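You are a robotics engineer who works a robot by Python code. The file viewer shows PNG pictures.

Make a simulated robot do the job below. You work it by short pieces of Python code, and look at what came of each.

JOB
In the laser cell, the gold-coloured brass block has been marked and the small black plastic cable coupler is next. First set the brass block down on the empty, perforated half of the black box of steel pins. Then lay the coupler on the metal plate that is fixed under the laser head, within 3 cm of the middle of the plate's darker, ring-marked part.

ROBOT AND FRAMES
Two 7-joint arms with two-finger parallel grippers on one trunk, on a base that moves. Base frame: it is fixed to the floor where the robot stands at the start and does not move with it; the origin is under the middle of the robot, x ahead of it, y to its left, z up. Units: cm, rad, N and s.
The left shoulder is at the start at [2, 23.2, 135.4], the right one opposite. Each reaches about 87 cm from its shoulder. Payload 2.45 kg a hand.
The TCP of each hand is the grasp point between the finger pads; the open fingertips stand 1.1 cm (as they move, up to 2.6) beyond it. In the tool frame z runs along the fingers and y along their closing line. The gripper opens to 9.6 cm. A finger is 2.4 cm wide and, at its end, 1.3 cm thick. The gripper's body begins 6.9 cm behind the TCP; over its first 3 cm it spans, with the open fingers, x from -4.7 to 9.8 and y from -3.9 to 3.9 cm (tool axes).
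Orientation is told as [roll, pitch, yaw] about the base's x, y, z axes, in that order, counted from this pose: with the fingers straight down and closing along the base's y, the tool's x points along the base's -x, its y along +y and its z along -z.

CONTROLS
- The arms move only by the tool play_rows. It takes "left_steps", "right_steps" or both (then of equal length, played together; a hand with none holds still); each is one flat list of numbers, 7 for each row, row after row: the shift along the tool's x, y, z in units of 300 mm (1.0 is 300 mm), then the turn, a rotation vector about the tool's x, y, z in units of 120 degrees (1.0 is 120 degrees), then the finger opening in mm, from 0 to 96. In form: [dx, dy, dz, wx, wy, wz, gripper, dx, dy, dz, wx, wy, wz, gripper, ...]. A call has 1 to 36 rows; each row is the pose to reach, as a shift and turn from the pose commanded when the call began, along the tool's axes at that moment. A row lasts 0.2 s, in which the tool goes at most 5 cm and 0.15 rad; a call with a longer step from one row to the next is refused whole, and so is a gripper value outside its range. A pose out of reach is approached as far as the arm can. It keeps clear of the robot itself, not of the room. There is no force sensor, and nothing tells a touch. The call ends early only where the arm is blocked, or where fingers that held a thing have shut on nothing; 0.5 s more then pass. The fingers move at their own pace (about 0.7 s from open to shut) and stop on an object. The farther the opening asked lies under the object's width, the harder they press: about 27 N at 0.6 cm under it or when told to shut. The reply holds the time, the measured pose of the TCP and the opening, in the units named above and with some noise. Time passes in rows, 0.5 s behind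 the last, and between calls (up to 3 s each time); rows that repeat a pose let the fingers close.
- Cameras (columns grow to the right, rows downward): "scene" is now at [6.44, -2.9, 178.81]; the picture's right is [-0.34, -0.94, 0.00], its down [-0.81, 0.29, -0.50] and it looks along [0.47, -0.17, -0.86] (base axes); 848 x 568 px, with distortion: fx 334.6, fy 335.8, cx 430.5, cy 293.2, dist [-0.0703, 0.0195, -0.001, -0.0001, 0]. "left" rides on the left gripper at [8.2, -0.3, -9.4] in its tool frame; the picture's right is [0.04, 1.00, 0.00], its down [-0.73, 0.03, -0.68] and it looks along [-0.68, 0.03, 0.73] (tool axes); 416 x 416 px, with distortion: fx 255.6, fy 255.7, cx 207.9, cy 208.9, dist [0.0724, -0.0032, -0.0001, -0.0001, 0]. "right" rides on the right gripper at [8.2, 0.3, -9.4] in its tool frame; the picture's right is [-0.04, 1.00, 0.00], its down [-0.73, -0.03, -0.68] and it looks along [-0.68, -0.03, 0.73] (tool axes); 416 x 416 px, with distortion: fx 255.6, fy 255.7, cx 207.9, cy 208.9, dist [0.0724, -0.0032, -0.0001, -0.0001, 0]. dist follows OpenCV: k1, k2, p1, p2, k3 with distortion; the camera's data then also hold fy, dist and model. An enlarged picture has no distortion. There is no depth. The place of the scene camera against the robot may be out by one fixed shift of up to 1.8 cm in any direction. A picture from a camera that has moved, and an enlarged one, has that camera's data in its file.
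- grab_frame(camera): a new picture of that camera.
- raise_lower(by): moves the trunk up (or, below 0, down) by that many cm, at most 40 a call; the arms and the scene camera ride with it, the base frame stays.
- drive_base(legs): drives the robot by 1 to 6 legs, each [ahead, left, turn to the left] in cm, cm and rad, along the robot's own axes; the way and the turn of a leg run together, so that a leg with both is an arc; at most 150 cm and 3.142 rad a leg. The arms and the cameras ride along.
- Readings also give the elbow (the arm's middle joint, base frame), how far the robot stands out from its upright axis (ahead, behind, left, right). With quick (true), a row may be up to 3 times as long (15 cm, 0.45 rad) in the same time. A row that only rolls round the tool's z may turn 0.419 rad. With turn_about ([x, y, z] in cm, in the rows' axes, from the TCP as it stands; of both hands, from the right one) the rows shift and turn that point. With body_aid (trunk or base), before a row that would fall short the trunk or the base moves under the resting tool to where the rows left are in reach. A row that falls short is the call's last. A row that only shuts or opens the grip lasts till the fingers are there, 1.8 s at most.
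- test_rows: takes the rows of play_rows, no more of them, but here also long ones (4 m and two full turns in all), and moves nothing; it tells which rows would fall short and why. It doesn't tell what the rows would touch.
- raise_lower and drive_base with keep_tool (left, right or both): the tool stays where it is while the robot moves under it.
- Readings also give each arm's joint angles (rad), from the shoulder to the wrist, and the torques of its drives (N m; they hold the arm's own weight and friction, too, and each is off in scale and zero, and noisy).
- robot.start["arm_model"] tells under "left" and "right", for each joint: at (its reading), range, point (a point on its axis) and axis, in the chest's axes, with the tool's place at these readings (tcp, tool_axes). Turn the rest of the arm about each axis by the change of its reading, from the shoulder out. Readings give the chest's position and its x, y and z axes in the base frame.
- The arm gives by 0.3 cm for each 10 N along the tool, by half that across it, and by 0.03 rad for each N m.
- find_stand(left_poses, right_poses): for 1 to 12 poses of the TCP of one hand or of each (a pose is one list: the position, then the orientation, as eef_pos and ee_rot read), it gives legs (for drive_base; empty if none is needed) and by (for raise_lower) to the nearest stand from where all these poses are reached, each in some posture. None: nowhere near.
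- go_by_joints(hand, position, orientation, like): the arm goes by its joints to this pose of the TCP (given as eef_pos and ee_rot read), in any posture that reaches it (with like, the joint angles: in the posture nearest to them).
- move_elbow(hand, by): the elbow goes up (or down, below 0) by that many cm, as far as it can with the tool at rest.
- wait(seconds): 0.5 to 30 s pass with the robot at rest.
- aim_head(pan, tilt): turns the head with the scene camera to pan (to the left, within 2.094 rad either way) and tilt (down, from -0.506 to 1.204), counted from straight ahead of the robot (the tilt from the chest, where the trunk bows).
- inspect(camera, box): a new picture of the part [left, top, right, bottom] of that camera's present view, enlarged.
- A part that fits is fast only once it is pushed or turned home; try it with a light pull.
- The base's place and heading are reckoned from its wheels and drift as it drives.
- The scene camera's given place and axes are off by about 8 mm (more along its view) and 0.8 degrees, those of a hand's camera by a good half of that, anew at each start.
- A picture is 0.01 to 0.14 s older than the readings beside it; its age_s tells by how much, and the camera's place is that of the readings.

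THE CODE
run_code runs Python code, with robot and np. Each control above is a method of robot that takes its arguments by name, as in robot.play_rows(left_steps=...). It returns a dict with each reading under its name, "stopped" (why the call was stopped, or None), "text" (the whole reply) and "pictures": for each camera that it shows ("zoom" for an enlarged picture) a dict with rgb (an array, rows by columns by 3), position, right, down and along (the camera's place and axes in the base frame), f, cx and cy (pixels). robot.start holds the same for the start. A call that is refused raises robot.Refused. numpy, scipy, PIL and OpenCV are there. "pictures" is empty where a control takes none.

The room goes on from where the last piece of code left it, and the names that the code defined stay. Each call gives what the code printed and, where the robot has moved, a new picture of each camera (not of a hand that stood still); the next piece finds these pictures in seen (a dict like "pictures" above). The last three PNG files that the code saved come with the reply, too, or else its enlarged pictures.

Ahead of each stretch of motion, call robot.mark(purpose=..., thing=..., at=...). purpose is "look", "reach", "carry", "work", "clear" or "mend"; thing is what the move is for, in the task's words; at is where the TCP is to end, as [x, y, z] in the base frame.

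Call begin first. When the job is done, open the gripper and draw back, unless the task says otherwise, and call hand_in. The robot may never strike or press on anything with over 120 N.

Request:
begin()

```text
The code runs in /workdir/runs/start0.
t: 0.0
left_eef_pos: [52.55, 14.24, 99.89]
left_ee_rot: [0.0, 0.002, 0.001]
left_grip_width: 9.6
left_joint angles: [0.857, 0.398, -0.881, 1.48, 0.869, -1.798, 0.763]
left_joint torques: [19.26, 0.72, 3.53, 5.04, -0.12, -0.06, 0.15]
left_elbow: [27.98, 34.49, 115.63]
right_eef_pos: [40.48, -20.25, 114.28]
right_ee_rot: [-0.001, 0.002, 0.001]
right_grip_width: 9.59
right_joint angles: [1.19, 0.853, -1.117, 2.103, -1.712, 1.829, -1.969]
right_joint torques: [15.99, 2.12, 9.5, 1.42, 0.0, 0.16, -0.01]
right_elbow: [25.6, -47.31, 127.31]
trunk travel left (down, up): [-52.1, 4.6]
robot x, y, heading: [0.11, 0.1, 0.0]
stands out: [57.9, 27.5, 42.4, 54.9]
chest position: [0.55, 0.01, 135.25]
chest axes: [[1.0, 0.0, -0.0051], [0.0, 1.0, 0.0008], [0.0051, -0.0008, 1.0]]
head pan, tilt: [-0.346, 1.04]
at 0 s; pictures: scene, right, left
```

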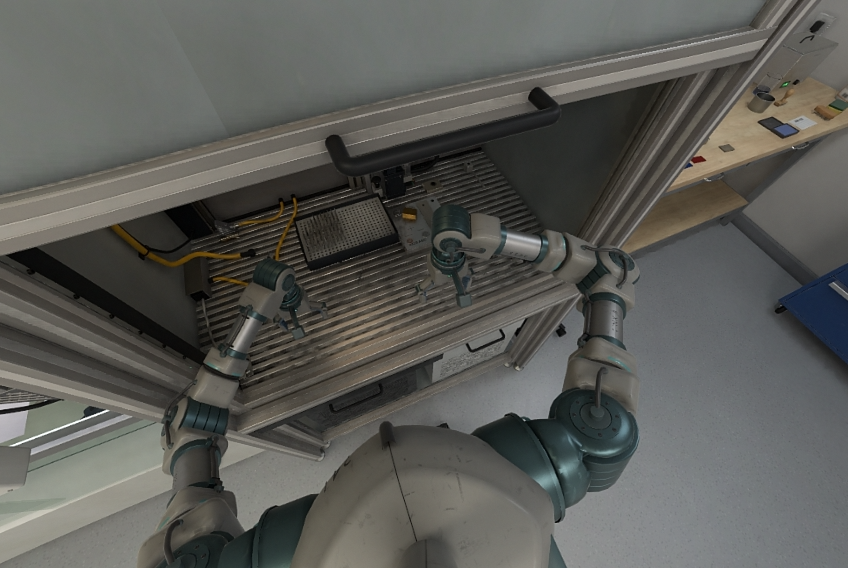

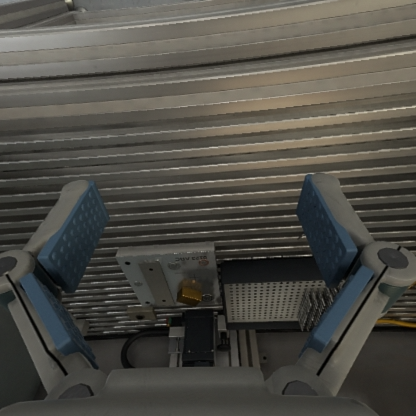

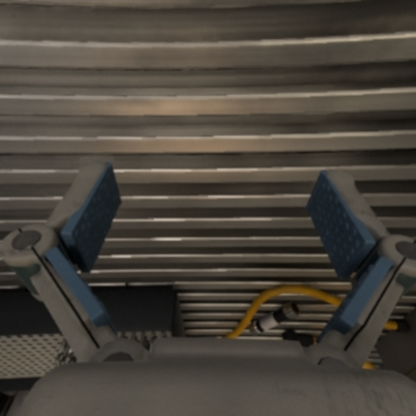

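```python
from PIL import Image
import json
def save(p,name,scale=1):
    im=Image.fromarray(np.asarray(p['rgb']).astype(np.uint8))
    if scale!=1: im=im.resize((int(im.width*scale),int(im.height*scale)),Image.LANCZOS)
    im.save(name)
print(robot.start.keys())
print(robot.start['arm_model'])
for k,p in robot.start['pictures'].items(): print(k,{a:b for a,b in p.items() if a!='rgb'})
z1=robot.inspect(camera='scene',box=[280,140,500,290])['pictures']['zoom']
print({a:b for a,b in z1.items() if a!='rgb'}, z1['rgb'].shape)
z2=robot.inspect(camera='scene',box=[150,170,350,330])['pictures']['zoom']
z3=robot.inspect(camera='right',box=[100,220,260,380])['pictures']['zoom']
save(z1,'z1.png');save(z2,'z2.png');save(z3,'z3.png')
```

```text
dict_keys(['stopped', 'text', 't', 'left_eef_pos', 'left_ee_rot', 'left_grip_width', 'left_joint angles', 'left_joint torques', 'left_elbow', 'right_eef_pos', 'right_ee_rot', 'right_grip_width', 'right_joint angles', 'right_joint torques', 'right_elbow', 'trunk travel left (down, up)', 'robot x, y, heading', 'stands out', 'chest position', 'chest axes', 'head pan, tilt', 'pictures', 'arm_model'])
{'left': {'at': [0.85713, 0.39759, -0.88174, 1.47986, 0.86848, -1.79839, 0.76323], 'range': [[-1.15192, 2.96706], [-0.40143, 2.56563], [-2.56563, 2.56563], [0.03491, 2.51327], [-2.86234, 2.86234], [-2.00713, 2.00713], [-3.00197, 3.00197]], 'point': [[1.47, 16.24, 0.11], [1.47, 23.34, 0.11], [8.67, 27.32, -6.08], [27.42, 34.45, -19.64], [36.48, 28.99, -19.19], [51.6, 14.48, -14.19], [51.64, 14.48, -19.69]], 'axis': [[0.0, -1.0, 0.0008], [0.6516, 0.0006, 0.7585], [-0.6994, -0.3867, 0.6011], [-0.3163, -0.5868, -0.7454], [-0.7018, 0.6734, -0.2323], [-0.6915, -0.7223, -0.0045], [-0.0081, 0.0015, 1.0]], 'slides': [False, False, False, False, False, False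, False], 'tcp': [51.77, 14.45, -34.85], 'tool_axes': [[-1.0, 0.0003, -0.0081], [0.0003, 1.0, -0.0015], [0.0081, -0.0015, -1.0]]}, 'right': {'at': [1.18997, 0.85399, -1.11753, 2.10242, -1.71147, 1.82928, -1.96856], 'range': [[-1.15192, 2.96706], [-0.40143, 2.56563], [-2.56563, 2.56563], [0.03491, 2.51327], [-2.86234, 2.86234], [-2.00713, 2.00713], [-3.00197, 3.00197]], 'point': [[1.47, -16.04, 0.14], [1.47, -23.14, 0.14], [7.76, -30.9, -2.34], [24.84, -47.22, -7.65], [31.44, -39.25, -5.43], [39.46, -20.04, 0.13], [39.51, -20.05, -5.37]], 'axis': [[0.0, -1.0, 0.0008], [-0.368, -0.0007, -0.9298], [0.6108, -0.7541, -0.2412], [0.0238, -0.2869, 0.9576], [0.3725, 0.8915, 0.2579], [-0.9219, 0.3873, -0.0075], [0.0078, -0.0008, -1.0]], 'slides': [False, False, False, False, False, False, False], 'tcp': [39.62, -20.06, -20.53], 'tool_axes': [[-1.0, 0.0, -0.0078], [0.0, 1.0, -0.0008], [0.0078, -0.0008, -1.0]]}}
scene {'position': array([  6.44,  -2.9 , 178.81]), 'right': array([-3.396e-01, -9.406e-01,  6.000e-04]), 'down': array([-0.8134,  0.2933, -0.5024]), 'along': array([ 0.4723, -0.1711, -0.8647]), 'f': 334.6, 'cx': 430.5, 'cy': 293.2, 'fy': 335.8, 'dist': array([-0.0703,  0.0195, -0.001 , -0.0001,  0.    ]), 'model': 'radial', 'age_s': 0.048}
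right {'position': array([ 32.3 , -19.95, 123.61]), 'right': array([4.050e-02, 9.992e-01, 6.000e-04]), 'down': array([ 0.7351, -0.0302,  0.6773]), 'along': array([ 0.6767, -0.027 , -0.7357]), 'f': 255.6, 'cx': 207.9, 'cy': 208.9, 'fy': 255.7, 'dist': array([ 0.0724, -0.0032, -0.0001, -0.0001,  0.    ]), 'model': 'radial', 'age_s': 0.029}
left {'position': array([ 44.25,  13.87, 109.26]), 'right': array([-3.930e-02,  9.992e-01, -1.000e-04]), 'down': array([0.7354, 0.029 , 0.677 ]), 'along': array([ 0.6765,  0.0265, -0.736 ]), 'f': 255.6, 'cx': 207.9, 'cy': 208.9, 'fy': 255.7, 'dist': array([ 0.0724, -0.0032, -0.0001, -0.0001,  0.    ]), 'model': 'radial', 'age_s': 0.029}
{'position': array([  6.44,  -2.9 , 178.81]), 'right': array([-3.396e-01, -9.406e-01,  6.000e-04]), 'down': array([-0.8134,  0.2933, -0.5024]), 'along': array([ 0.4723, -0.1711, -0.8647]), 'f': 1247.1, 'cx': 580.1, 'cy': 583.5, 'age_s': 0.048} (572, 848, 3)
at 0 s; pictures: z1.png, z2.png, z3.png
```

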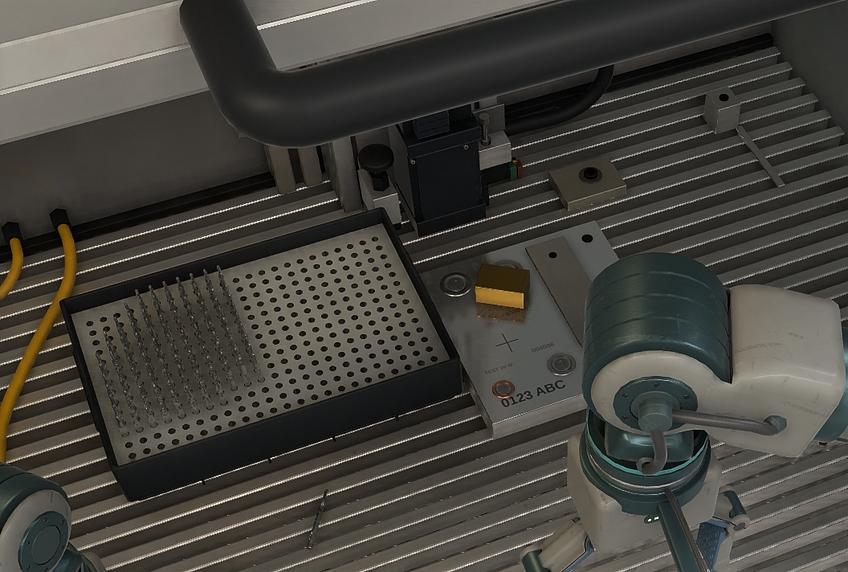

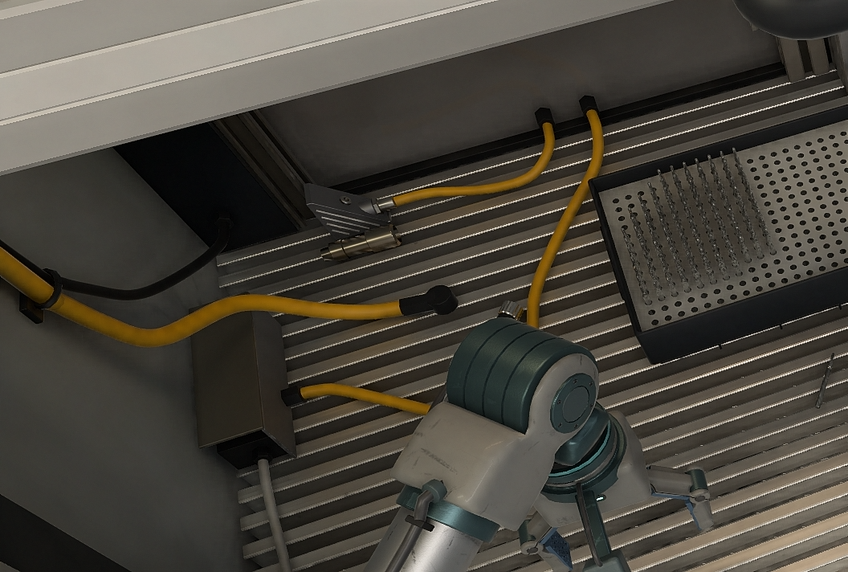

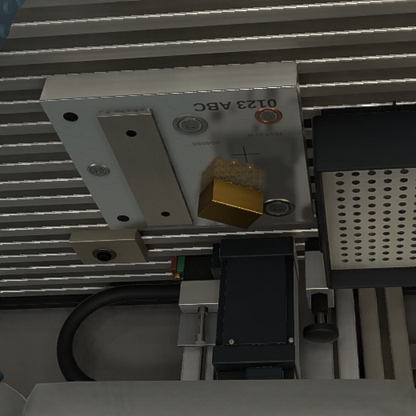

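```python
z4=robot.inspect(camera='left',box=[220,270,340,370])['pictures']['zoom']
z5=robot.inspect(camera='scene',box=[225,215,305,275])['pictures']['zoom']
z6=robot.inspect(camera='scene',box=[365,165,465,255])['pictures']['zoom']
save(z4,'z4.png',2);save(z5,'z5.png');save(z6,'z6.png')
```

```text
at 0 s; pictures: z4.png, z5.png, z6.png
```

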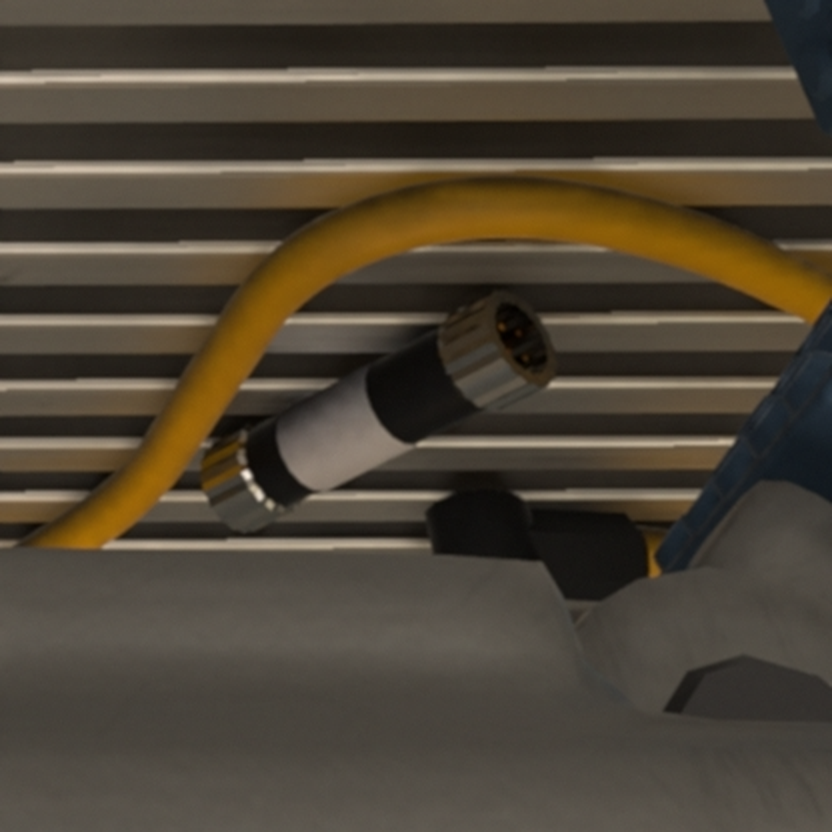

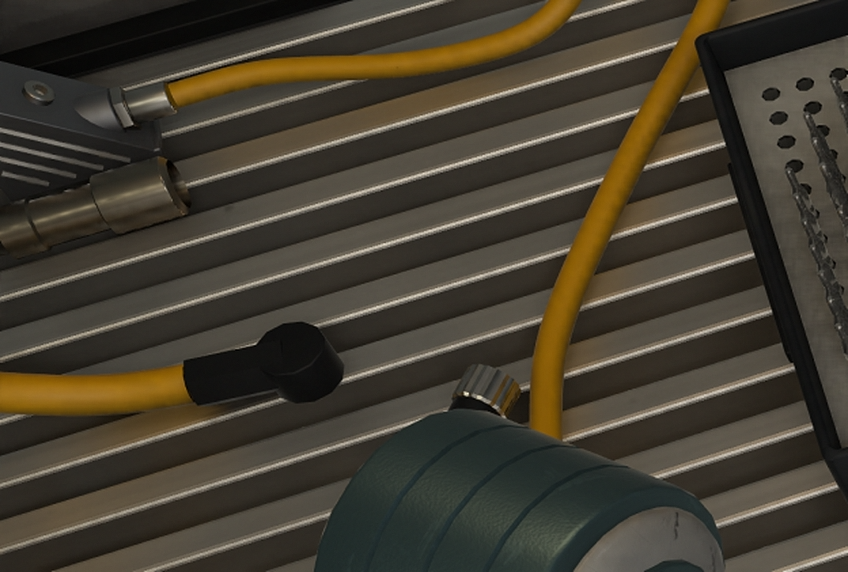

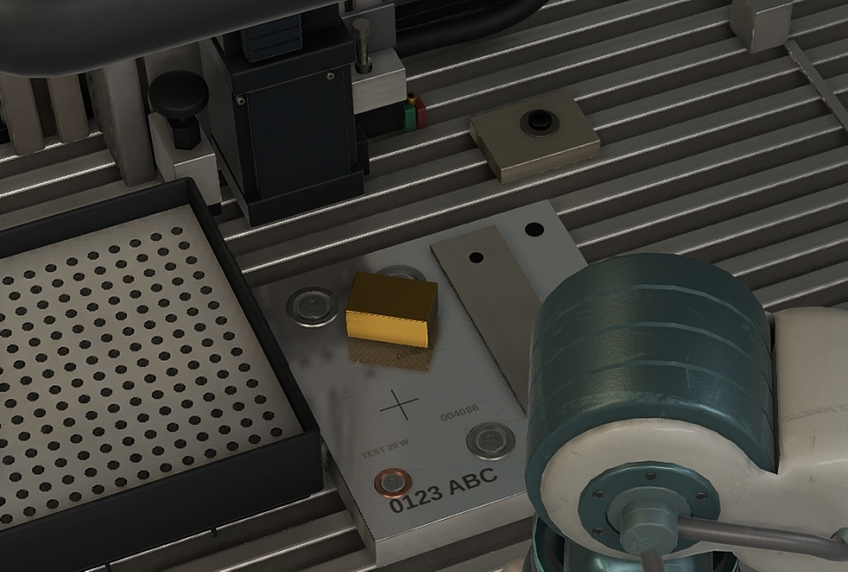

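```python
import cv2
from scipy.spatial.transform import Rotation as Rot
def ray(p,u,v):
    if 'dist' in p and p.get('dist') is not None:
        K=np.array([[p['f'],0,p['cx']],[0,p.get('fy',p['f']),p['cy']],[0,0,1]])
        x,y=cv2.undistortPoints(np.array([[[u,v]]],float),K,np.array(p['dist'],float))[0,0]
    else:
        x,y=(u-p['cx'])/p['f'],(v-p['cy'])/p.get('fy',p['f'])
    d=x*np.array(p['right'])+y*np.array(p['down'])+np.array(p['along'])
    return np.array(p['position'],float),d/np.linalg.norm(d)
def onz(p,u,v,z):
    o,d=ray(p,u,v); return o+d*(z-o[2])/d[2]
def onx(p,u,v,x):
    o,d=ray(p,u,v); return o+d*(x-o[0])/d[0]
def tri(*obs):
    A=np.zeros((3,3));b=np.zeros(3);rs=[]
    for p,u,v in obs:
        o,d=ray(p,u,v);M=np.eye(3)-np.outer(d,d);A+=M;b+=M@o;rs.append((o,M))
    X=np.linalg.solve(A,b)
    return X.round(2),[round(float(np.linalg.norm(M@(X-o))),2) for o,M in rs]
def proj(p,X):
    X=np.atleast_2d(X)-np.array(p['position'])
    c=np.stack([X@p['right'],X@p['down'],X@p['along']],1)
    K=np.array([[p['f'],0,p['cx']],[0,p.get('fy',p['f']),p['cy']],[0,0,1]])
    d=np.array(p['dist'],float) if p.get('dist') is not None else np.zeros(5)
    return cv2.projectPoints(c,np.zeros(3),np.zeros(3),K,d)[0][:,0]
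np.set_printoptions(precision=2,suppress=True,linewidth=150)
S0=robot.start['pictures']['scene'];R0=robot.start['pictures']['right'];L0=robot.start['pictures']['left']
for n,a,b in [('orange',(393,483),(267,116)),('ring2',(490,440),(190,125)),('ring3',(312,306),(278,207)),('cross',(399,402),(245,154)),('striphole',(476,257),(166,214)),('hole',(534,230),(123,218)),('plate near left top',(376,541),(297,85)),('bolt',(540,120),(103,255)),
  ('blk top near left',(347,309),(263,213)),('blk top near right',(428,322),(212,201)),('blk top far right',(438,282),(198,217)),('blk top far left',(357,271),(248,231)),('blk bot near left',(348,336),(263,194)),('blk bot near right',(427,348),(214,180)),
  ('col screw L',(240,100),(291,341)),('col screw R',(331,76),(232,341)),('knob',(178,92),(321,332)),('box far right top',(192,179),(330,288)),('box near right top',(319,430),(315,170))]:
    print(n,tri((z6,*a),(z3,*b)))
```

```text
orange (array([ 75.07, -21.54,  92.44]), [1.19, 1.19])
ring2 (array([ 75.07, -27.22,  93.34]), [1.32, 1.32])
ring3 (array([ 87.71, -21.13,  93.21]), [1.27, 1.27])
cross (array([ 79.78, -23.52,  92.84]), [1.22, 1.22])
striphole (array([ 86.34, -30.54,  94.66]), [1.42, 1.42])
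hole (array([ 86.82, -34.24,  94.82]), [1.52, 1.52])
plate near left top (array([ 72.44, -19.41,  91.56]), [0.95, 0.95])
bolt (array([ 95.61, -37.95,  94.01]), [1.64, 1.64])
blk top near left (array([ 84.73, -22.32,  95.39]), [1.19, 1.19])
blk top near right (array([ 81.71, -26.08,  95.97]), [1.31, 1.31])
blk top far right (array([ 84.04, -27.47,  96.13]), [1.32, 1.32])
blk top far left (array([ 86.47, -23.59,  96.09]), [1.27, 1.27])
blk bot near left (array([ 84.34, -22.23,  93.83]), [1.29, 1.29])
blk bot near right (array([ 81.69, -26.  ,  94.08]), [1.37, 1.37])
col screw L (array([ 94.78, -20.19, 101.91]), [1.35, 1.35])
col screw R (array([ 94.65, -25.27, 101.98]), [1.36, 1.36])
knob (array([ 99.21, -17.57,  99.63]), [1.28, 1.28])
box far right top (array([ 94.98, -16.76,  97.36]), [1.18, 1.18])
box near right top (array([ 76.63, -18.14,  96.26]), [1.06, 1.06])
at 0 s; pictures: none, as the robot has not moved
```

```python
zr=robot.inspect(camera='scene',box=[400,235,500,315])['pictures']['zoom']
zl=robot.inspect(camera='scene',box=[250,270,350,350])['pictures']['zoom']
zf=robot.inspect(camera='scene',box=[200,280,600,500])['pictures']['zoom']
save(zr,'zr.png');save(zl,'zl.png');save(zf,'zf.png')
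for p,t in [(zr,robot.start['right_eef_pos']),(zl,robot.start['left_eef_pos'])]:
    t=np.array(t); print(proj(p,[t+[0,4.8,-1.1],t+[0,-4.8,-1.1]]))
for pitch in [0,-0.3,-0.5,-0.8,-1.0]:
    r=robot.find_stand(right_poses=[[84,-25,95,0,pitch,0]]); print(pitch,r['text'])
for pitch in [0.5,0.8,1.0]:
    r=robot.find_stand(right_poses=[[84,-25,95,0,pitch,3.14]]); print(pitch,r['text'])
for uv in [(245,390),(560,283),(235,430),(580,295),(325,445),(515,365)]:
    print(uv,onz(S0,*uv,91),onz(S0,*uv,0))
for uv in [(0,253),(400,150),(750,62)]:
    print(uv,onx(S0,*uv,38),onx(S0,*uv,42))
```

```text
[[290.34 467.02]
 [571.89 378.08]]
[[376.25 410.71]
 [633.02 331.74]]
0 legs: [[15.0, -15.0, 0.0], [0.0, 0.0, 1.571]]
by: 0.0
-0.3 legs: [[7.5, -15.0, 0.0], [0.0, 0.0, 1.047]]
by: 0.0
-0.5 legs: [[7.5, -15.0, 0.0], [0.0, 0.0, 1.047]]
by: 0.0
-0.8 legs: [[7.5, 0.0, 0.0], [0.0, 0.0, 0.262]]
by: -20.0
-1.0 legs: [[7.5, 0.0, 0.0], [0.0, 0.0, 0.262]]
by: -20.0
0.5 legs: [[7.5, -15.0, 0.0], [0.0, 0.0, 1.047]]
by: 0.0
0.8 legs: [[7.5, 0.0, 0.0], [0.0, 0.0, 0.262]]
by: -20.0
1.0 legs: [[7.5, 0.0, 0.0], [0.0, 0.0, 0.262]]
by: -20.0
(245, 390) [43.2  36.18 91.  ] [81.3  76.68  0.  ]
(560, 283) [ 44.12 -59.56  91.  ] [  83.16 -118.28   -0.  ]
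(235, 430) [33.7  39.58 91.  ] [61.94 83.6   0.  ]
(580, 295) [ 38.22 -63.2   91.  ] [  71.15 -125.69    0.  ]
(325, 445) [22.91 18.5  91.  ] [39.97 40.69  0.  ]
(515, 365) [ 25.43 -34.25  91.  ] [ 45.11 -66.74   0.  ]
(0, 253) [ 38.    29.94 154.48] [ 42.    34.11 151.39]
(400, 150) [ 38.   -10.69 154.88] [ 42.   -11.67 151.85]
(750, 62) [ 38.   -61.58 157.1 ] [ 42.   -69.02 154.35]
at 0 s; pictures: scene, zr.png, zl.png, zf.png
```

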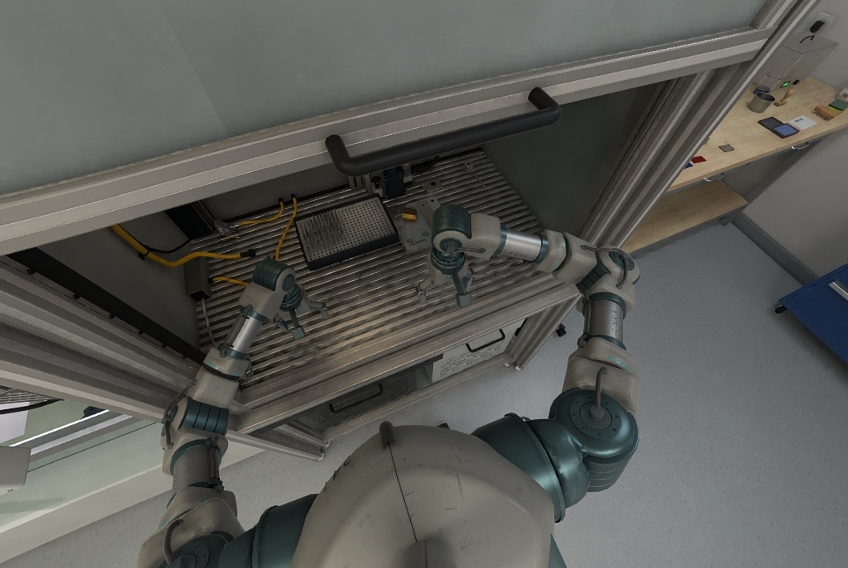

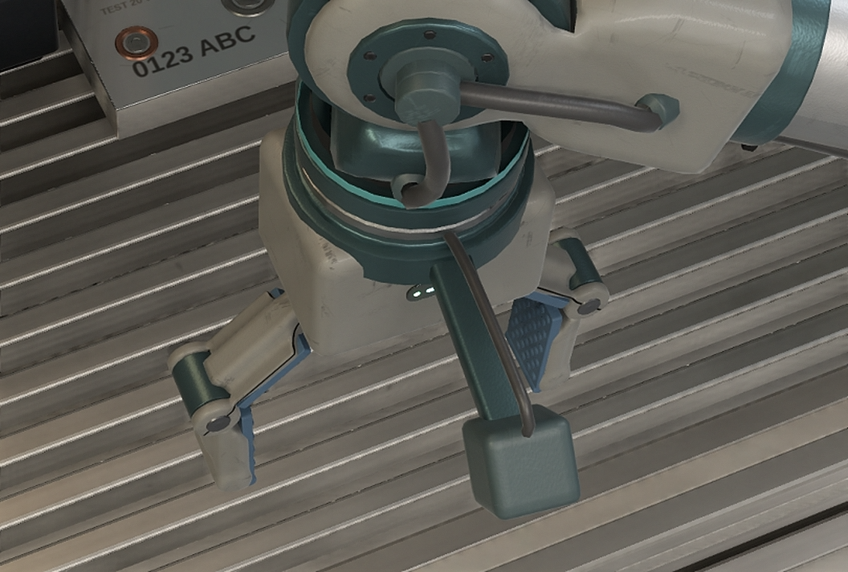

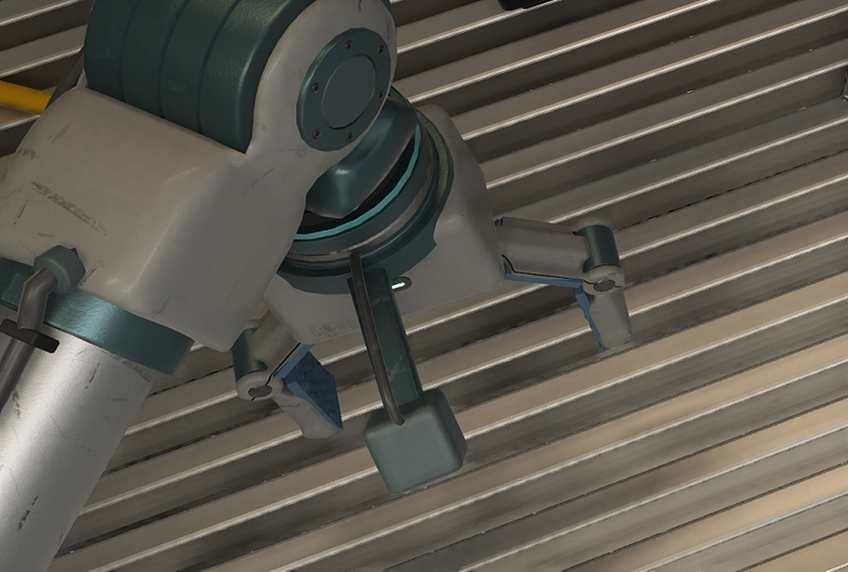

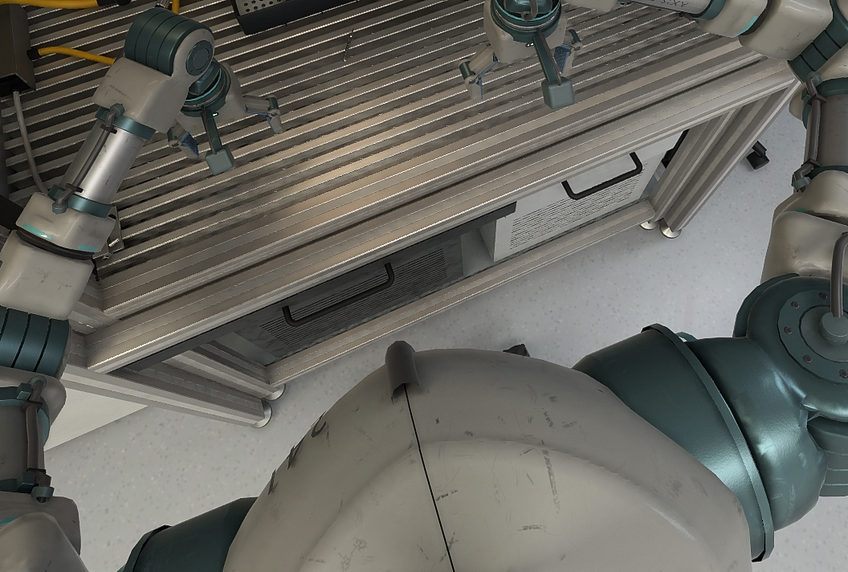

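```python
zb=robot.inspect(camera='scene',box=[288,188,408,278])['pictures']['zoom']
zrb=robot.inspect(camera='right',box=[215,235,345,365])['pictures']['zoom']
zlb=robot.inspect(camera='left',box=[0,220,196,416])['pictures']['zoom']
save(zb,'zb.png',1.5);save(zrb,'zrb.png',2.5);save(zlb,'zlb.png',2.5)
for pitch in [0,-0.3,-0.5,-0.6]:
    r=robot.find_stand(left_poses=[[84,-25,95,0,pitch,-0.6],[85,-10,97,0,pitch,-0.5],[76,22,92,0,-0.2,-0.5],[80,-24,94,0,-0.2,-0.5]]); print(pitch,r['text'])
r=robot.test_rows(left_steps=[-0.2,0,0,0,-0.2,0,96]);print(r['text'],r.keys())
```

```text
0 legs: [[15.0, -7.5, 0.0], [0.0, 0.0, -1.571]]
by: 0.0
-0.3 legs: [[7.5, -15.0, 0.0], [0.0, 0.0, -1.047]]
by: -20.0
-0.5 legs: [[7.5, -7.5, 0.0], [0.0, 0.0, -1.047]]
by: -20.0
-0.6 legs: [[7.5, -7.5, 0.0], [0.0, 0.0, -1.047]]
by: -20.0
every row is in reach dict_keys(['stopped', 'text', 'every row is in reach', 'pictures'])
at 0 s; pictures: scene, zb.png, zrb.png, zlb.png
```

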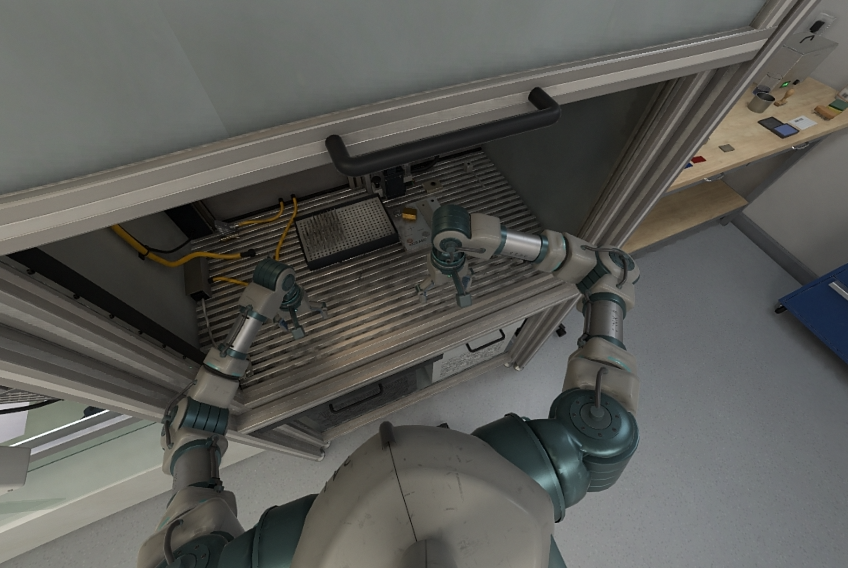

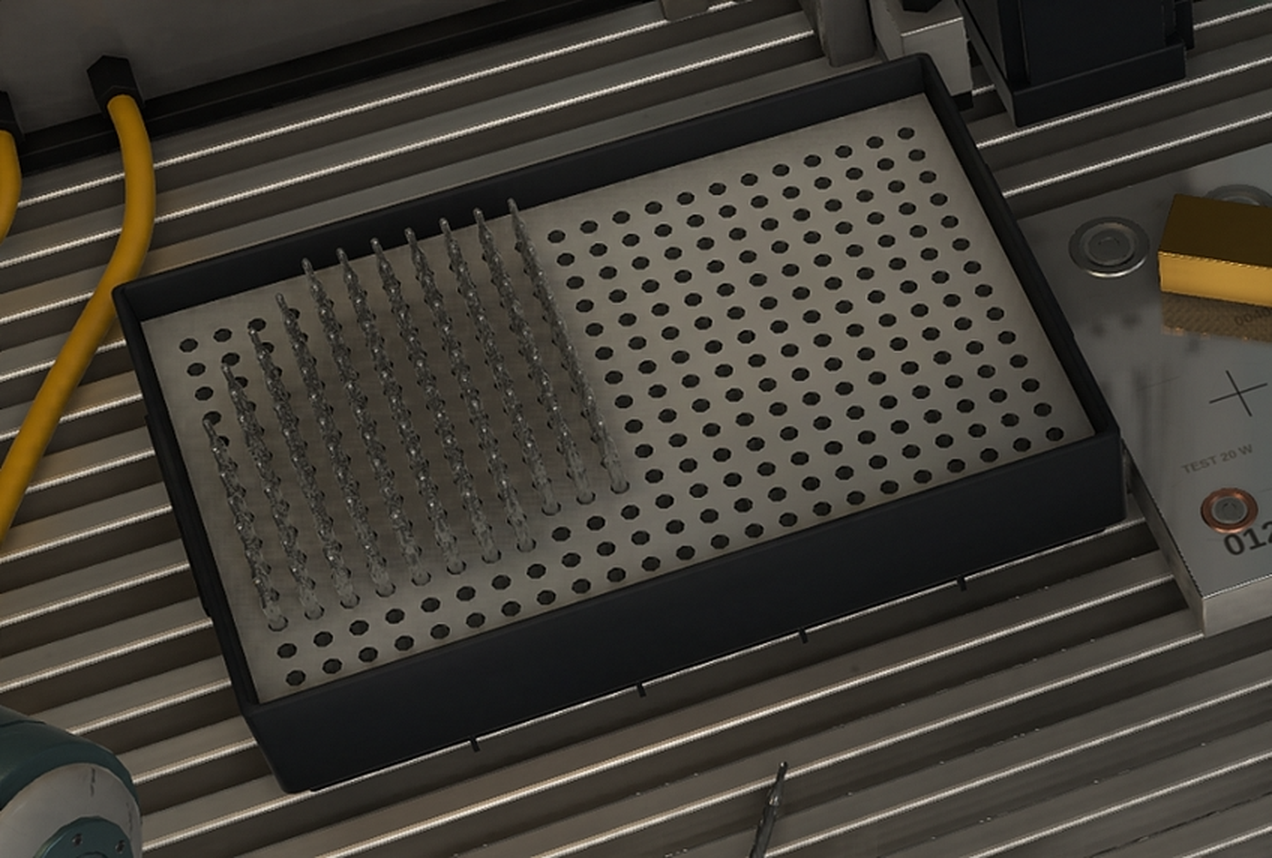

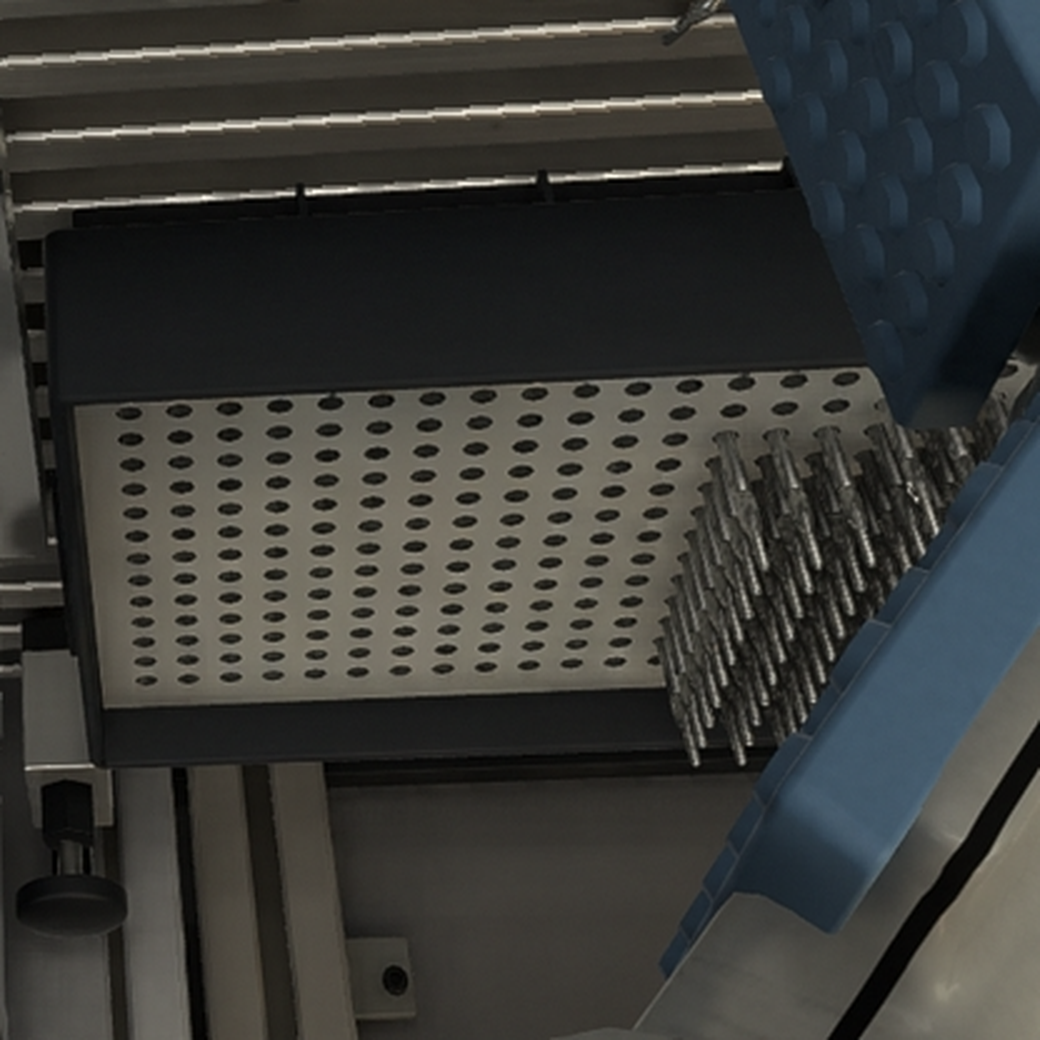

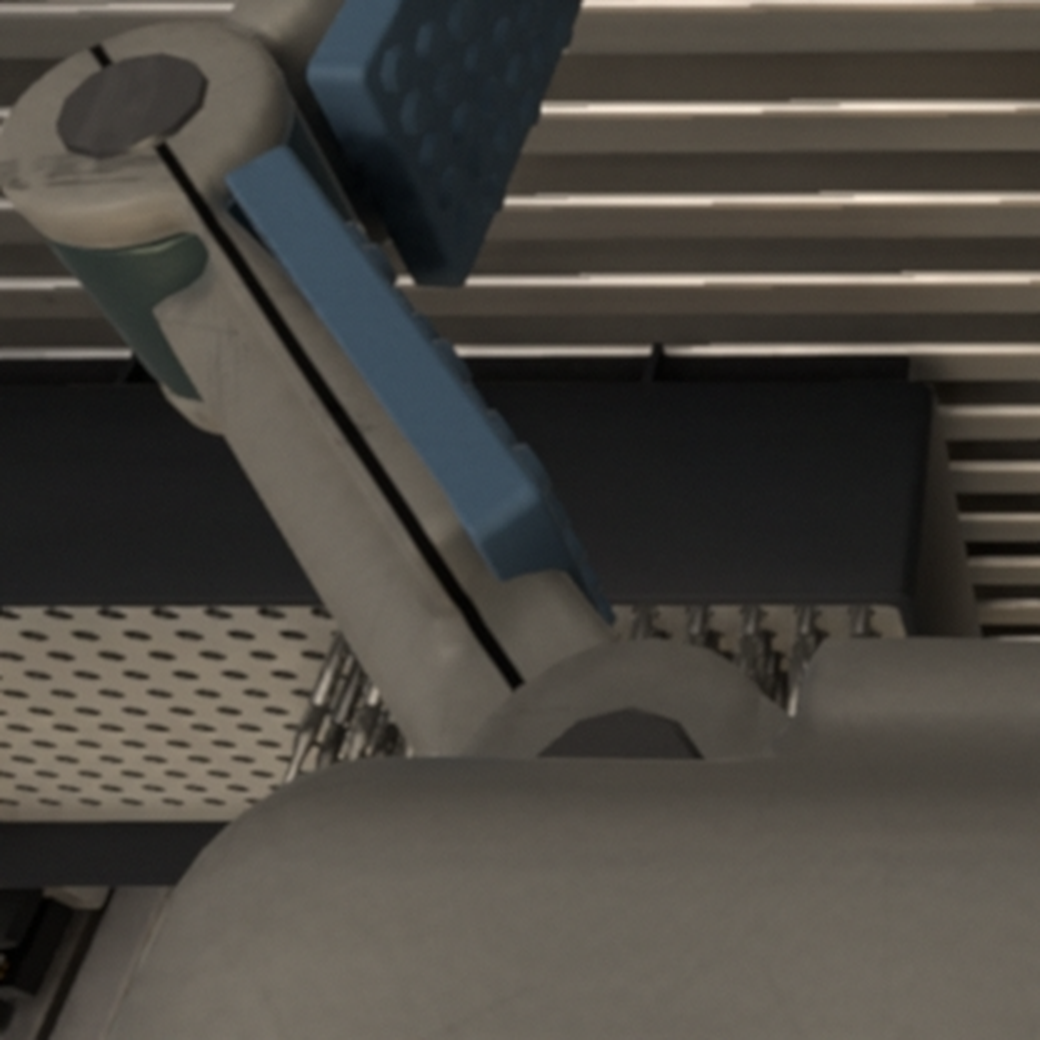

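```python
from scipy.optimize import least_squares
def corr(p,c):
    # c: shift (cam axes, cm) , rotvec (cam axes)
    q=dict(p);M=np.stack([p['right'],p['down'],p['along']],1)
    q['position']=np.array(p['position'])+M@c[:3]
    M2=M@Rot.from_rotvec(c[3:6]).as_matrix()
    q['right'],q['down'],q['along']=M2.T
    return q
def sc(uv,s): return ((uv[0]+.5)/s-.5,(uv[1]+.5)/s-.5)
OBS={} # name -> list of (cam, pic, u, v, sigma_rad)
def add(n,cam,p,uv,s=1,sig=0.001): OBS.setdefault(n,[]).append((cam,p,*sc(uv,s),sig))
for n,a,b in [('P_orange',(393,483),(267,116)),('P_ring2',(490,440),(190,125)),('P_ring3',(312,306),(278,207)),('P_cross',(399,402),(245,154)),('striphole',(476,257),(166,214)),('P_hole',(534,230),(123,218)),('P_nl',(376,541),(297,85)),('bolt',(540,120),(103,255)),
  ('B_nl',(347,309),(263,213)),('B_nr',(428,322),(212,201)),('B_fr',(438,282),(198,217)),('B_fl',(357,271),(248,231)),('P_bnl',(348,336),(263,194)),('P_bnr',(427,348),(214,180)),
  ('C_L',(240,100),(291,341)),('C_R',(331,76),(232,341))]:
    add(n,0,z6,a);add(n,1,z3,b,1,0.002)
for n,a,b in [('H_fr',(906,133),(146,680)),('H_f12',(556,237),(616,662)),('H_r13',(1042,409),(129,413)),('R_fr',(925,55),(92,766)),('R_nr',(1095,433),(74,404)),('T_rib1',(964,588),(300,185)),('T_rib2',(805,641),(542,171)),('T_rib3',(643,695),(787,158))]:
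    add(n,0,zb,a,1.5);add(n,1,zrb,b,2.5,0.0015)
add('T_rib4',0,zb,(477,750),1.5);add('T_rib4',2,zlb,(659,343),2.5,.002)
add('T_rib3',2,zlb,(137,350),2.5,.005)
add('R_nl',0,zb,(259,705),1.5);add('R_nl',2,zlb,(899,607),2.5,.002)
FIX=[]
tr=np.array(robot.start['right_eef_pos']);tl=np.array(robot.start['left_eef_pos'])
FIX+=[(0,zr,255,482,tr+[-1.1,4.8,-1.1]),(0,zr,538,393,tr+[-1.1,-4.8,-1.1]),(0,zl,343,430,tl+[-1.1,4.8,-1.1]),(0,zl,601,350,tl+[-1.1,-4.8,-1.1])]
def BA(verbose=True):
    names=list(OBS);groups=sorted({n.split('_')[0] for n in names if '_' in n})
    X0=np.array([tri(*[(o[1],o[2],o[3]) for o in OBS[n]])[0] for n in names])
    g0=[np.mean([X0[i,2] for i,n in enumerate(names) if n.startswith(g+'_')]) for g in groups]
    pre={n:[(o[0],np.array(o[1]['position']),np.stack([o[1]['right'],o[1]['down'],o[1]['along']],1),ray(o[1],o[2],o[3])[1],o[4]) for o in OBS[n]] for n in names}
    fx=[(f[0],np.array(f[1]['position']),np.stack([f[1]['right'],f[1]['down'],f[1]['along']],1),ray(f[1],f[2],f[3])[1],f[4]) for f in FIX]
    def res(x):
        C=x[:18].reshape(3,6);G=x[18:18+len(groups)];X=x[18+len(groups):].reshape(-1,3)
        RR=Rot.from_rotvec(C[:,3:]).as_matrix()
        r=[C[0,:3]/1.0,C[0,3:]/0.009,C[1,:3]/.3,C[1,3:]/.005,C[2,:3]/.3,C[2,3:]/.005]
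        def e(c,o,M,d,P):
            dd=M@RR[c]@M.T@d;v=P-o-M@C[c,:3];return v/np.linalg.norm(v)-dd/np.linalg.norm(dd)
        for i,n in enumerate(names):
            for c,o,M,d,s in pre[n]: r.append(e(c,o,M,d,X[i])/s)
            if '_' in n: r.append([(X[i,2]-G[groups.index(n.split('_')[0])])/0.05])
        for c,o,M,d,P in fx: r.append(e(c,o,M,d,P)/0.002)
        return np.concatenate(r)
    s=least_squares(res,np.r_[np.zeros(18),g0,X0.ravel()],loss='soft_l1',x_scale='jac')
    C=s.x[:18].reshape(3,6);G=dict(zip(groups,s.x[18:18+len(groups)].round(2)));X=dict(zip(names,s.x[18+len(groups):].reshape(-1,3)))
    if verbose:
        print('cost',s.cost);print(np.c_[C[:,:3],np.degrees(C[:,3:])]);print(G)
        cov=np.linalg.inv(s.jac.T@s.jac);print('sd groups',np.sqrt(np.diag(cov))[18:18+len(groups)])
        for n in names: print(n,X[n])
    return C,G,X
C,G,X=BA()
z4c=corr(z4,C[2])
for uv in [(522,337),(228,485)]:
    print('coupler end',onz(z4c,*sc(uv,2),G['T']+1.1))
print(onz(corr(z5,C[0]),495,372,G['T']+1.8))
S0c=corr(S0,C[0])
for uv in [(245,390),(560,283),(235,430),(580,295),(325,445),(515,365)]:
    print(uv,onz(S0c,*uv,G['T']),onz(S0c,*uv,0))
zfc=corr(zf,C[0])
for uv in [(262,418),(668,232),(92,370),(790,75),(520,347)]:
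    print(uv,onz(zfc,*uv,G['T']),onz(zfc,*uv,0))
```

```text
cost 50.16064244210716
[[ 0.68  0.23 -0.77 -0.12  0.59  0.28]
 [ 0.73 -0.06  0.05  0.13  0.29 -0.12]
 [-0.72  0.66  0.13 -0.15 -0.02  0.01]]
{'B': np.float64(97.62), 'C': np.float64(102.98), 'H': np.float64(97.39), 'P': np.float64(95.62), 'R': np.float64(98.79), 'T': np.float64(93.55)}
sd groups [0.55 0.5  0.53 0.57 0.49 0.57]
P_orange [ 71.08 -21.36  95.62]
P_ring2 [ 71.99 -26.89  95.62]
P_ring3 [ 83.88 -21.09  95.62]
P_cross [ 75.94 -23.29  95.62]
striphole [ 84.06 -30.42  95.87]
P_hole [ 85.08 -34.21  95.62]
P_nl [ 67.81 -19.28  95.62]
bolt [ 94.3  -38.07  94.41]
B_nl [ 81.15 -22.23  97.61]
B_nr [ 78.94 -25.95  97.62]
B_fr [ 81.39 -27.33  97.62]
B_fl [ 83.64 -23.57  97.62]
P_bnl [ 81.33 -22.22  95.63]
P_bnr [ 79.1  -25.91  95.63]
C_L [ 92.12 -20.34 102.98]
C_R [ 92.19 -25.3  102.97]
H_fr [ 89.9  -15.56  97.39]
H_f12 [89.27 -2.68 97.4 ]
H_r13 [ 75.96 -16.38  97.39]
R_fr [ 92.02 -17.08  98.79]
R_nr [ 73.21 -17.7   98.78]
T_rib1 [ 72.55 -12.18  93.55]
T_rib2 [72.25 -6.54 93.54]
T_rib3 [71.91 -0.97 93.57]
T_rib4 [71.6   4.84 93.53]
R_nl [71.69 10.42 98.79]
coupler end [74.51 24.83 94.65]
coupler end [80.79 20.69 94.65]
[81.61 21.18 95.35]
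(245, 390) [41.44 33.89 93.55] [80.45 74.47  0.  ]
(560, 283) [ 41.66 -59.63  93.55] [  80.92 -120.99    0.  ]
(235, 430) [32.23 37.29 93.55] [61.19 81.59  0.  ]
(580, 295) [ 35.87 -63.16  93.55] [  68.81 -128.38    0.  ]
(325, 445) [21.56 16.92 93.55] [38.9 39.  -0. ]
(515, 365) [ 23.59 -34.65  93.55] [ 43.15 -68.78   0.  ]
(262, 418) [19.35 18.57 93.55] [34.26 42.46  0.  ]
(668, 232) [ 22.59 -34.87  93.55] [ 41.05 -69.25   0.  ]
(92, 370) [31.26 36.21 93.55] [59.16 79.33  0.  ]
(790, 75) [ 37.47 -62.98  93.55] [  72.14 -127.99    0.  ]
(520, 347) [ 16.22 -11.66  93.55] [ 27.72 -20.73   0.  ]
at 0 s; pictures: none, as the robot has not moved
```

```python
ze=robot.inspect(camera='scene',box=[100,340,300,480])['pictures']['zoom'];save(ze,'ze.png')
zg=robot.inspect(camera='scene',box=[300,330,540,480])['pictures']['zoom'];save(zg,'zg.png')
AM=robot.start['arm_model']
def fk(hand,q,chest=None):
    m=AM[hand];R=np.eye(3);t=np.zeros(3);pts=[]
    for i in range(7):
        p=np.array(m['point'][i]);a=np.array(m['axis'][i]);pts.append(R@p+t)
        Ri=Rot.from_rotvec(a/np.linalg.norm(a)*(q[i]-m['at'][i])).as_matrix()
        t=t+R@(p-Ri@p);R=R@Ri
    pts.append(R@np.array(m['tcp'])+t);pts=np.array(pts);RT=R@np.array(m['tool_axes']).T
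    if chest is not None:
        pts=pts@chest[1].T+chest[0];RT=chest[1]@RT
    return pts,RT
for q4 in [0.04,0.2,0.4,0.6,0.8,1.0,1.2,1.5,2.0,2.5]:
    q=list(AM['left']['at']);q[3]=q4;P,_=fk('left',q);print(q4,np.linalg.norm(P[5]-P[1]).round(1))
zec=corr(ze,C[0]);print(proj(zec,[[27.98,34.49,115.63],[32,40,115.6],[32,40,93],[32,40,0]]))
for pitch in [-0.3,-0.5,-0.6]:
    r=robot.find_stand(left_poses=[[81.3,-24.8,97,0,pitch,-0.55],[82,-10,99,0,pitch,-0.4],[77.6,22.8,95,0,-0.4,-0.57],[77,-24,97,0,-0.4,-0.5]]); print(pitch,r['text'])
```

```text
0.04 66.1
0.2 66.3
0.4 65.9
0.6 64.9
0.8 63.2
1.0 60.9
1.2 57.9
1.5 52.5
2.0 40.8
2.5 26.7
[[399.49 359.41]
 [275.1  317.24]
 [534.61 374.99]
 [933.58 463.79]]
-0.3 legs: [[7.5, -7.5, 0.0], [0.0, 0.0, -1.047]]
by: -10.0
-0.5 legs: [[7.5, -7.5, 0.0], [0.0, 0.0, -1.047]]
by: 0.0
-0.6 legs: [[7.5, -7.5, 0.0], [0.0, 0.0, -1.047]]
by: 0.0
at 0 s; pictures: scene, ze.png, zg.png
```

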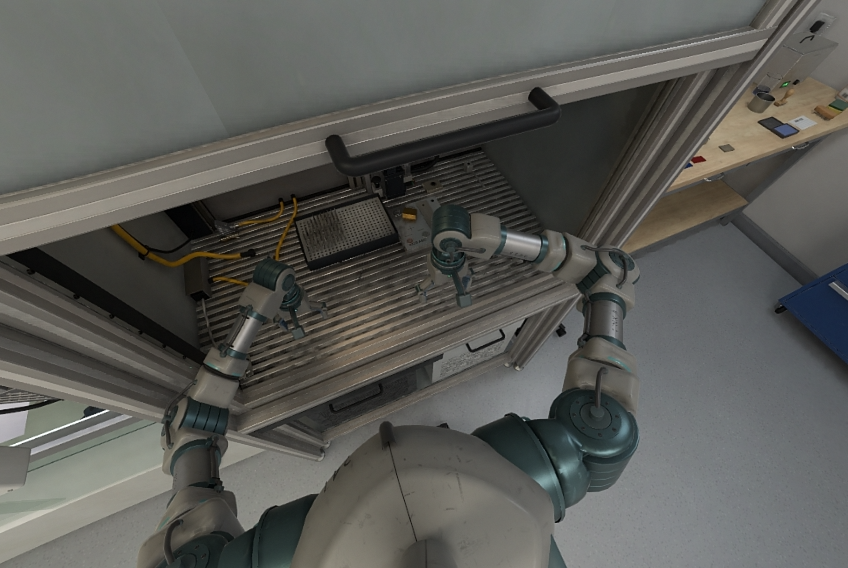

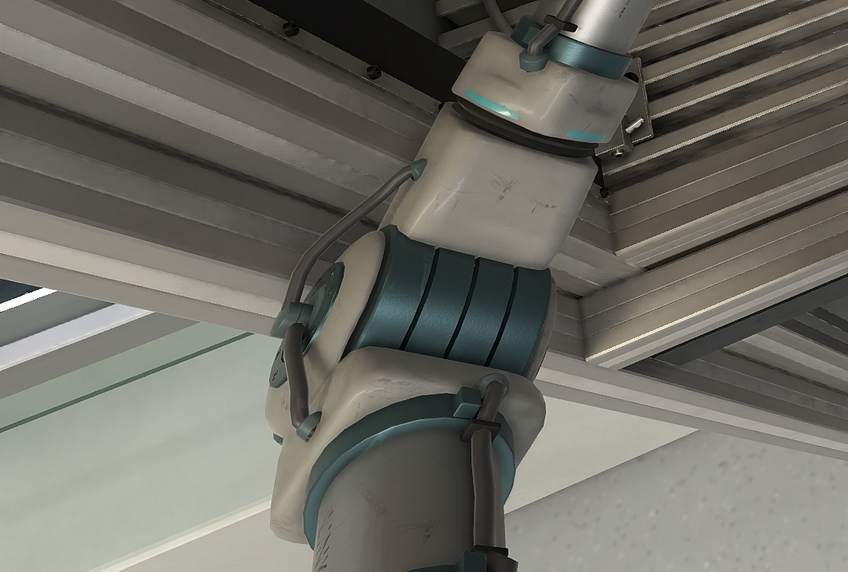

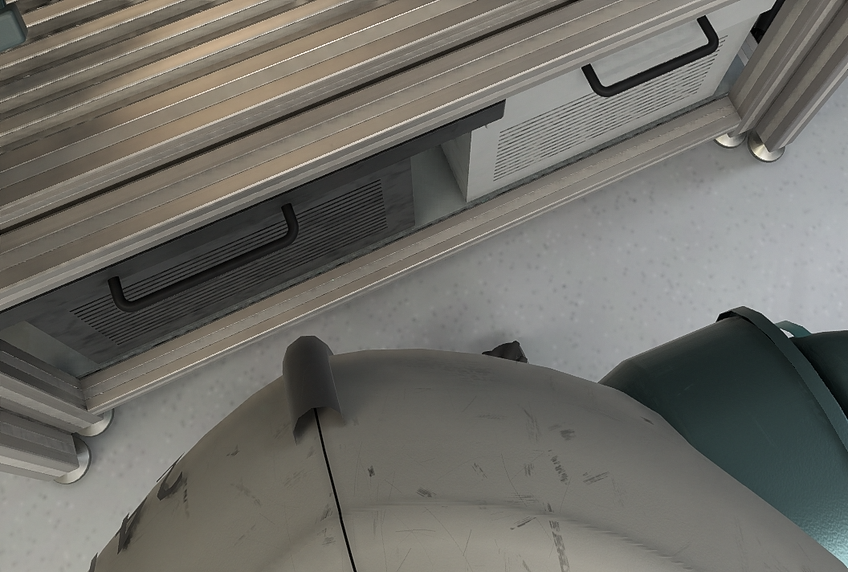

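```python
robot.mark(purpose='reach',thing='brass block',at=[81.3,-24.8,97.5])
r=robot.drive_base(legs=[[2,-6,-0.47]]);print(r['text'])
```

```text
t: 2.4
left_eef_pos: [53.71, -17.54, 99.8]
left_ee_rot: [0.001, 0.002, -0.473]
left_grip_width: 9.6
left_joint angles: [0.857, 0.398, -0.881, 1.48, 0.869, -1.799, 0.764]
left_joint torques: [19.32, 0.94, 3.69, 4.64, -0.2, -0.05, 0.19]
left_elbow: [40.86, 11.46, 115.31]
right_eef_pos: [27.34, -42.79, 114.22]
right_ee_rot: [0.001, 0.002, -0.475]
right_grip_width: 9.59
right_joint angles: [1.189, 0.855, -1.117, 2.103, -1.71, 1.829, -1.969]
right_joint torques: [16.71, 2.01, 8.47, 1.3, -0.05, 0.0, 0.1]
right_elbow: [1.61, -60.06, 127.43]
trunk travel left (down, up): [-52.1, 4.6]
robot x, y, heading: [0.58, -6.34, -0.469]
stands out: [57.8, 31.2, 42.4, 55.0]
chest position: [0.95, -6.81, 135.37]
chest axes: [[0.8906, -0.4548, -0.005], [0.4548, 0.8906, 0.001], [0.004, -0.0031, 1.0]]
head pan, tilt: [-0.347, 1.04]
at 2 s; pictures: scene, right, left
```

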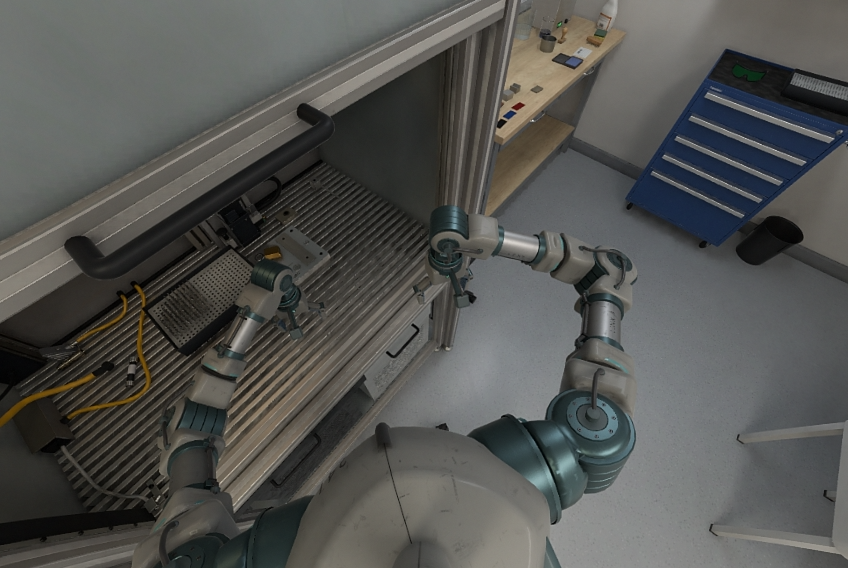

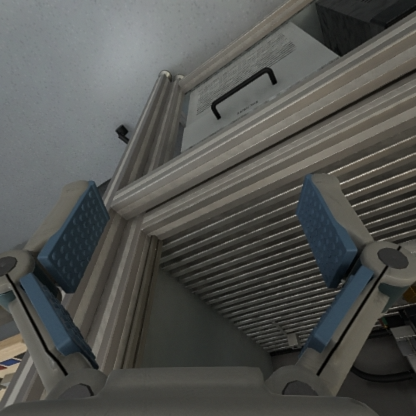

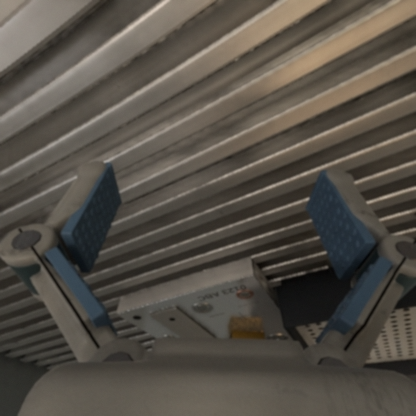

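```python
S1=seen['scene'];L1=seen['left'];st1=r
S1c=corr(S1,C[0])
for uv in [(740,438),(712,528),(630,205),(702,244),(750,255)]: print(uv,onz(S1c,*uv,0))
zc1=robot.inspect(camera='scene',box=[85,340,175,410])['pictures']['zoom'];save(zc1,'zc1.png')
zp1=robot.inspect(camera='scene',box=[235,205,345,290])['pictures']['zoom'];save(zp1,'zp1.png')
zl1=robot.inspect(camera='left',box=[150,220,310,380])['pictures']['zoom'];save(zl1,'zl1.png',2.5)
```

```text
(740, 438) [-104.37 -134.66    0.  ]
(712, 528) [-107.22  -85.34    0.  ]
(630, 205) [  14.18 -248.6     0.  ]
(702, 244) [ -41.72 -250.35    0.  ]
(750, 255) [ -71.76 -265.37    0.  ]
at 2 s; pictures: zc1.png, zp1.png, zl1.png
```

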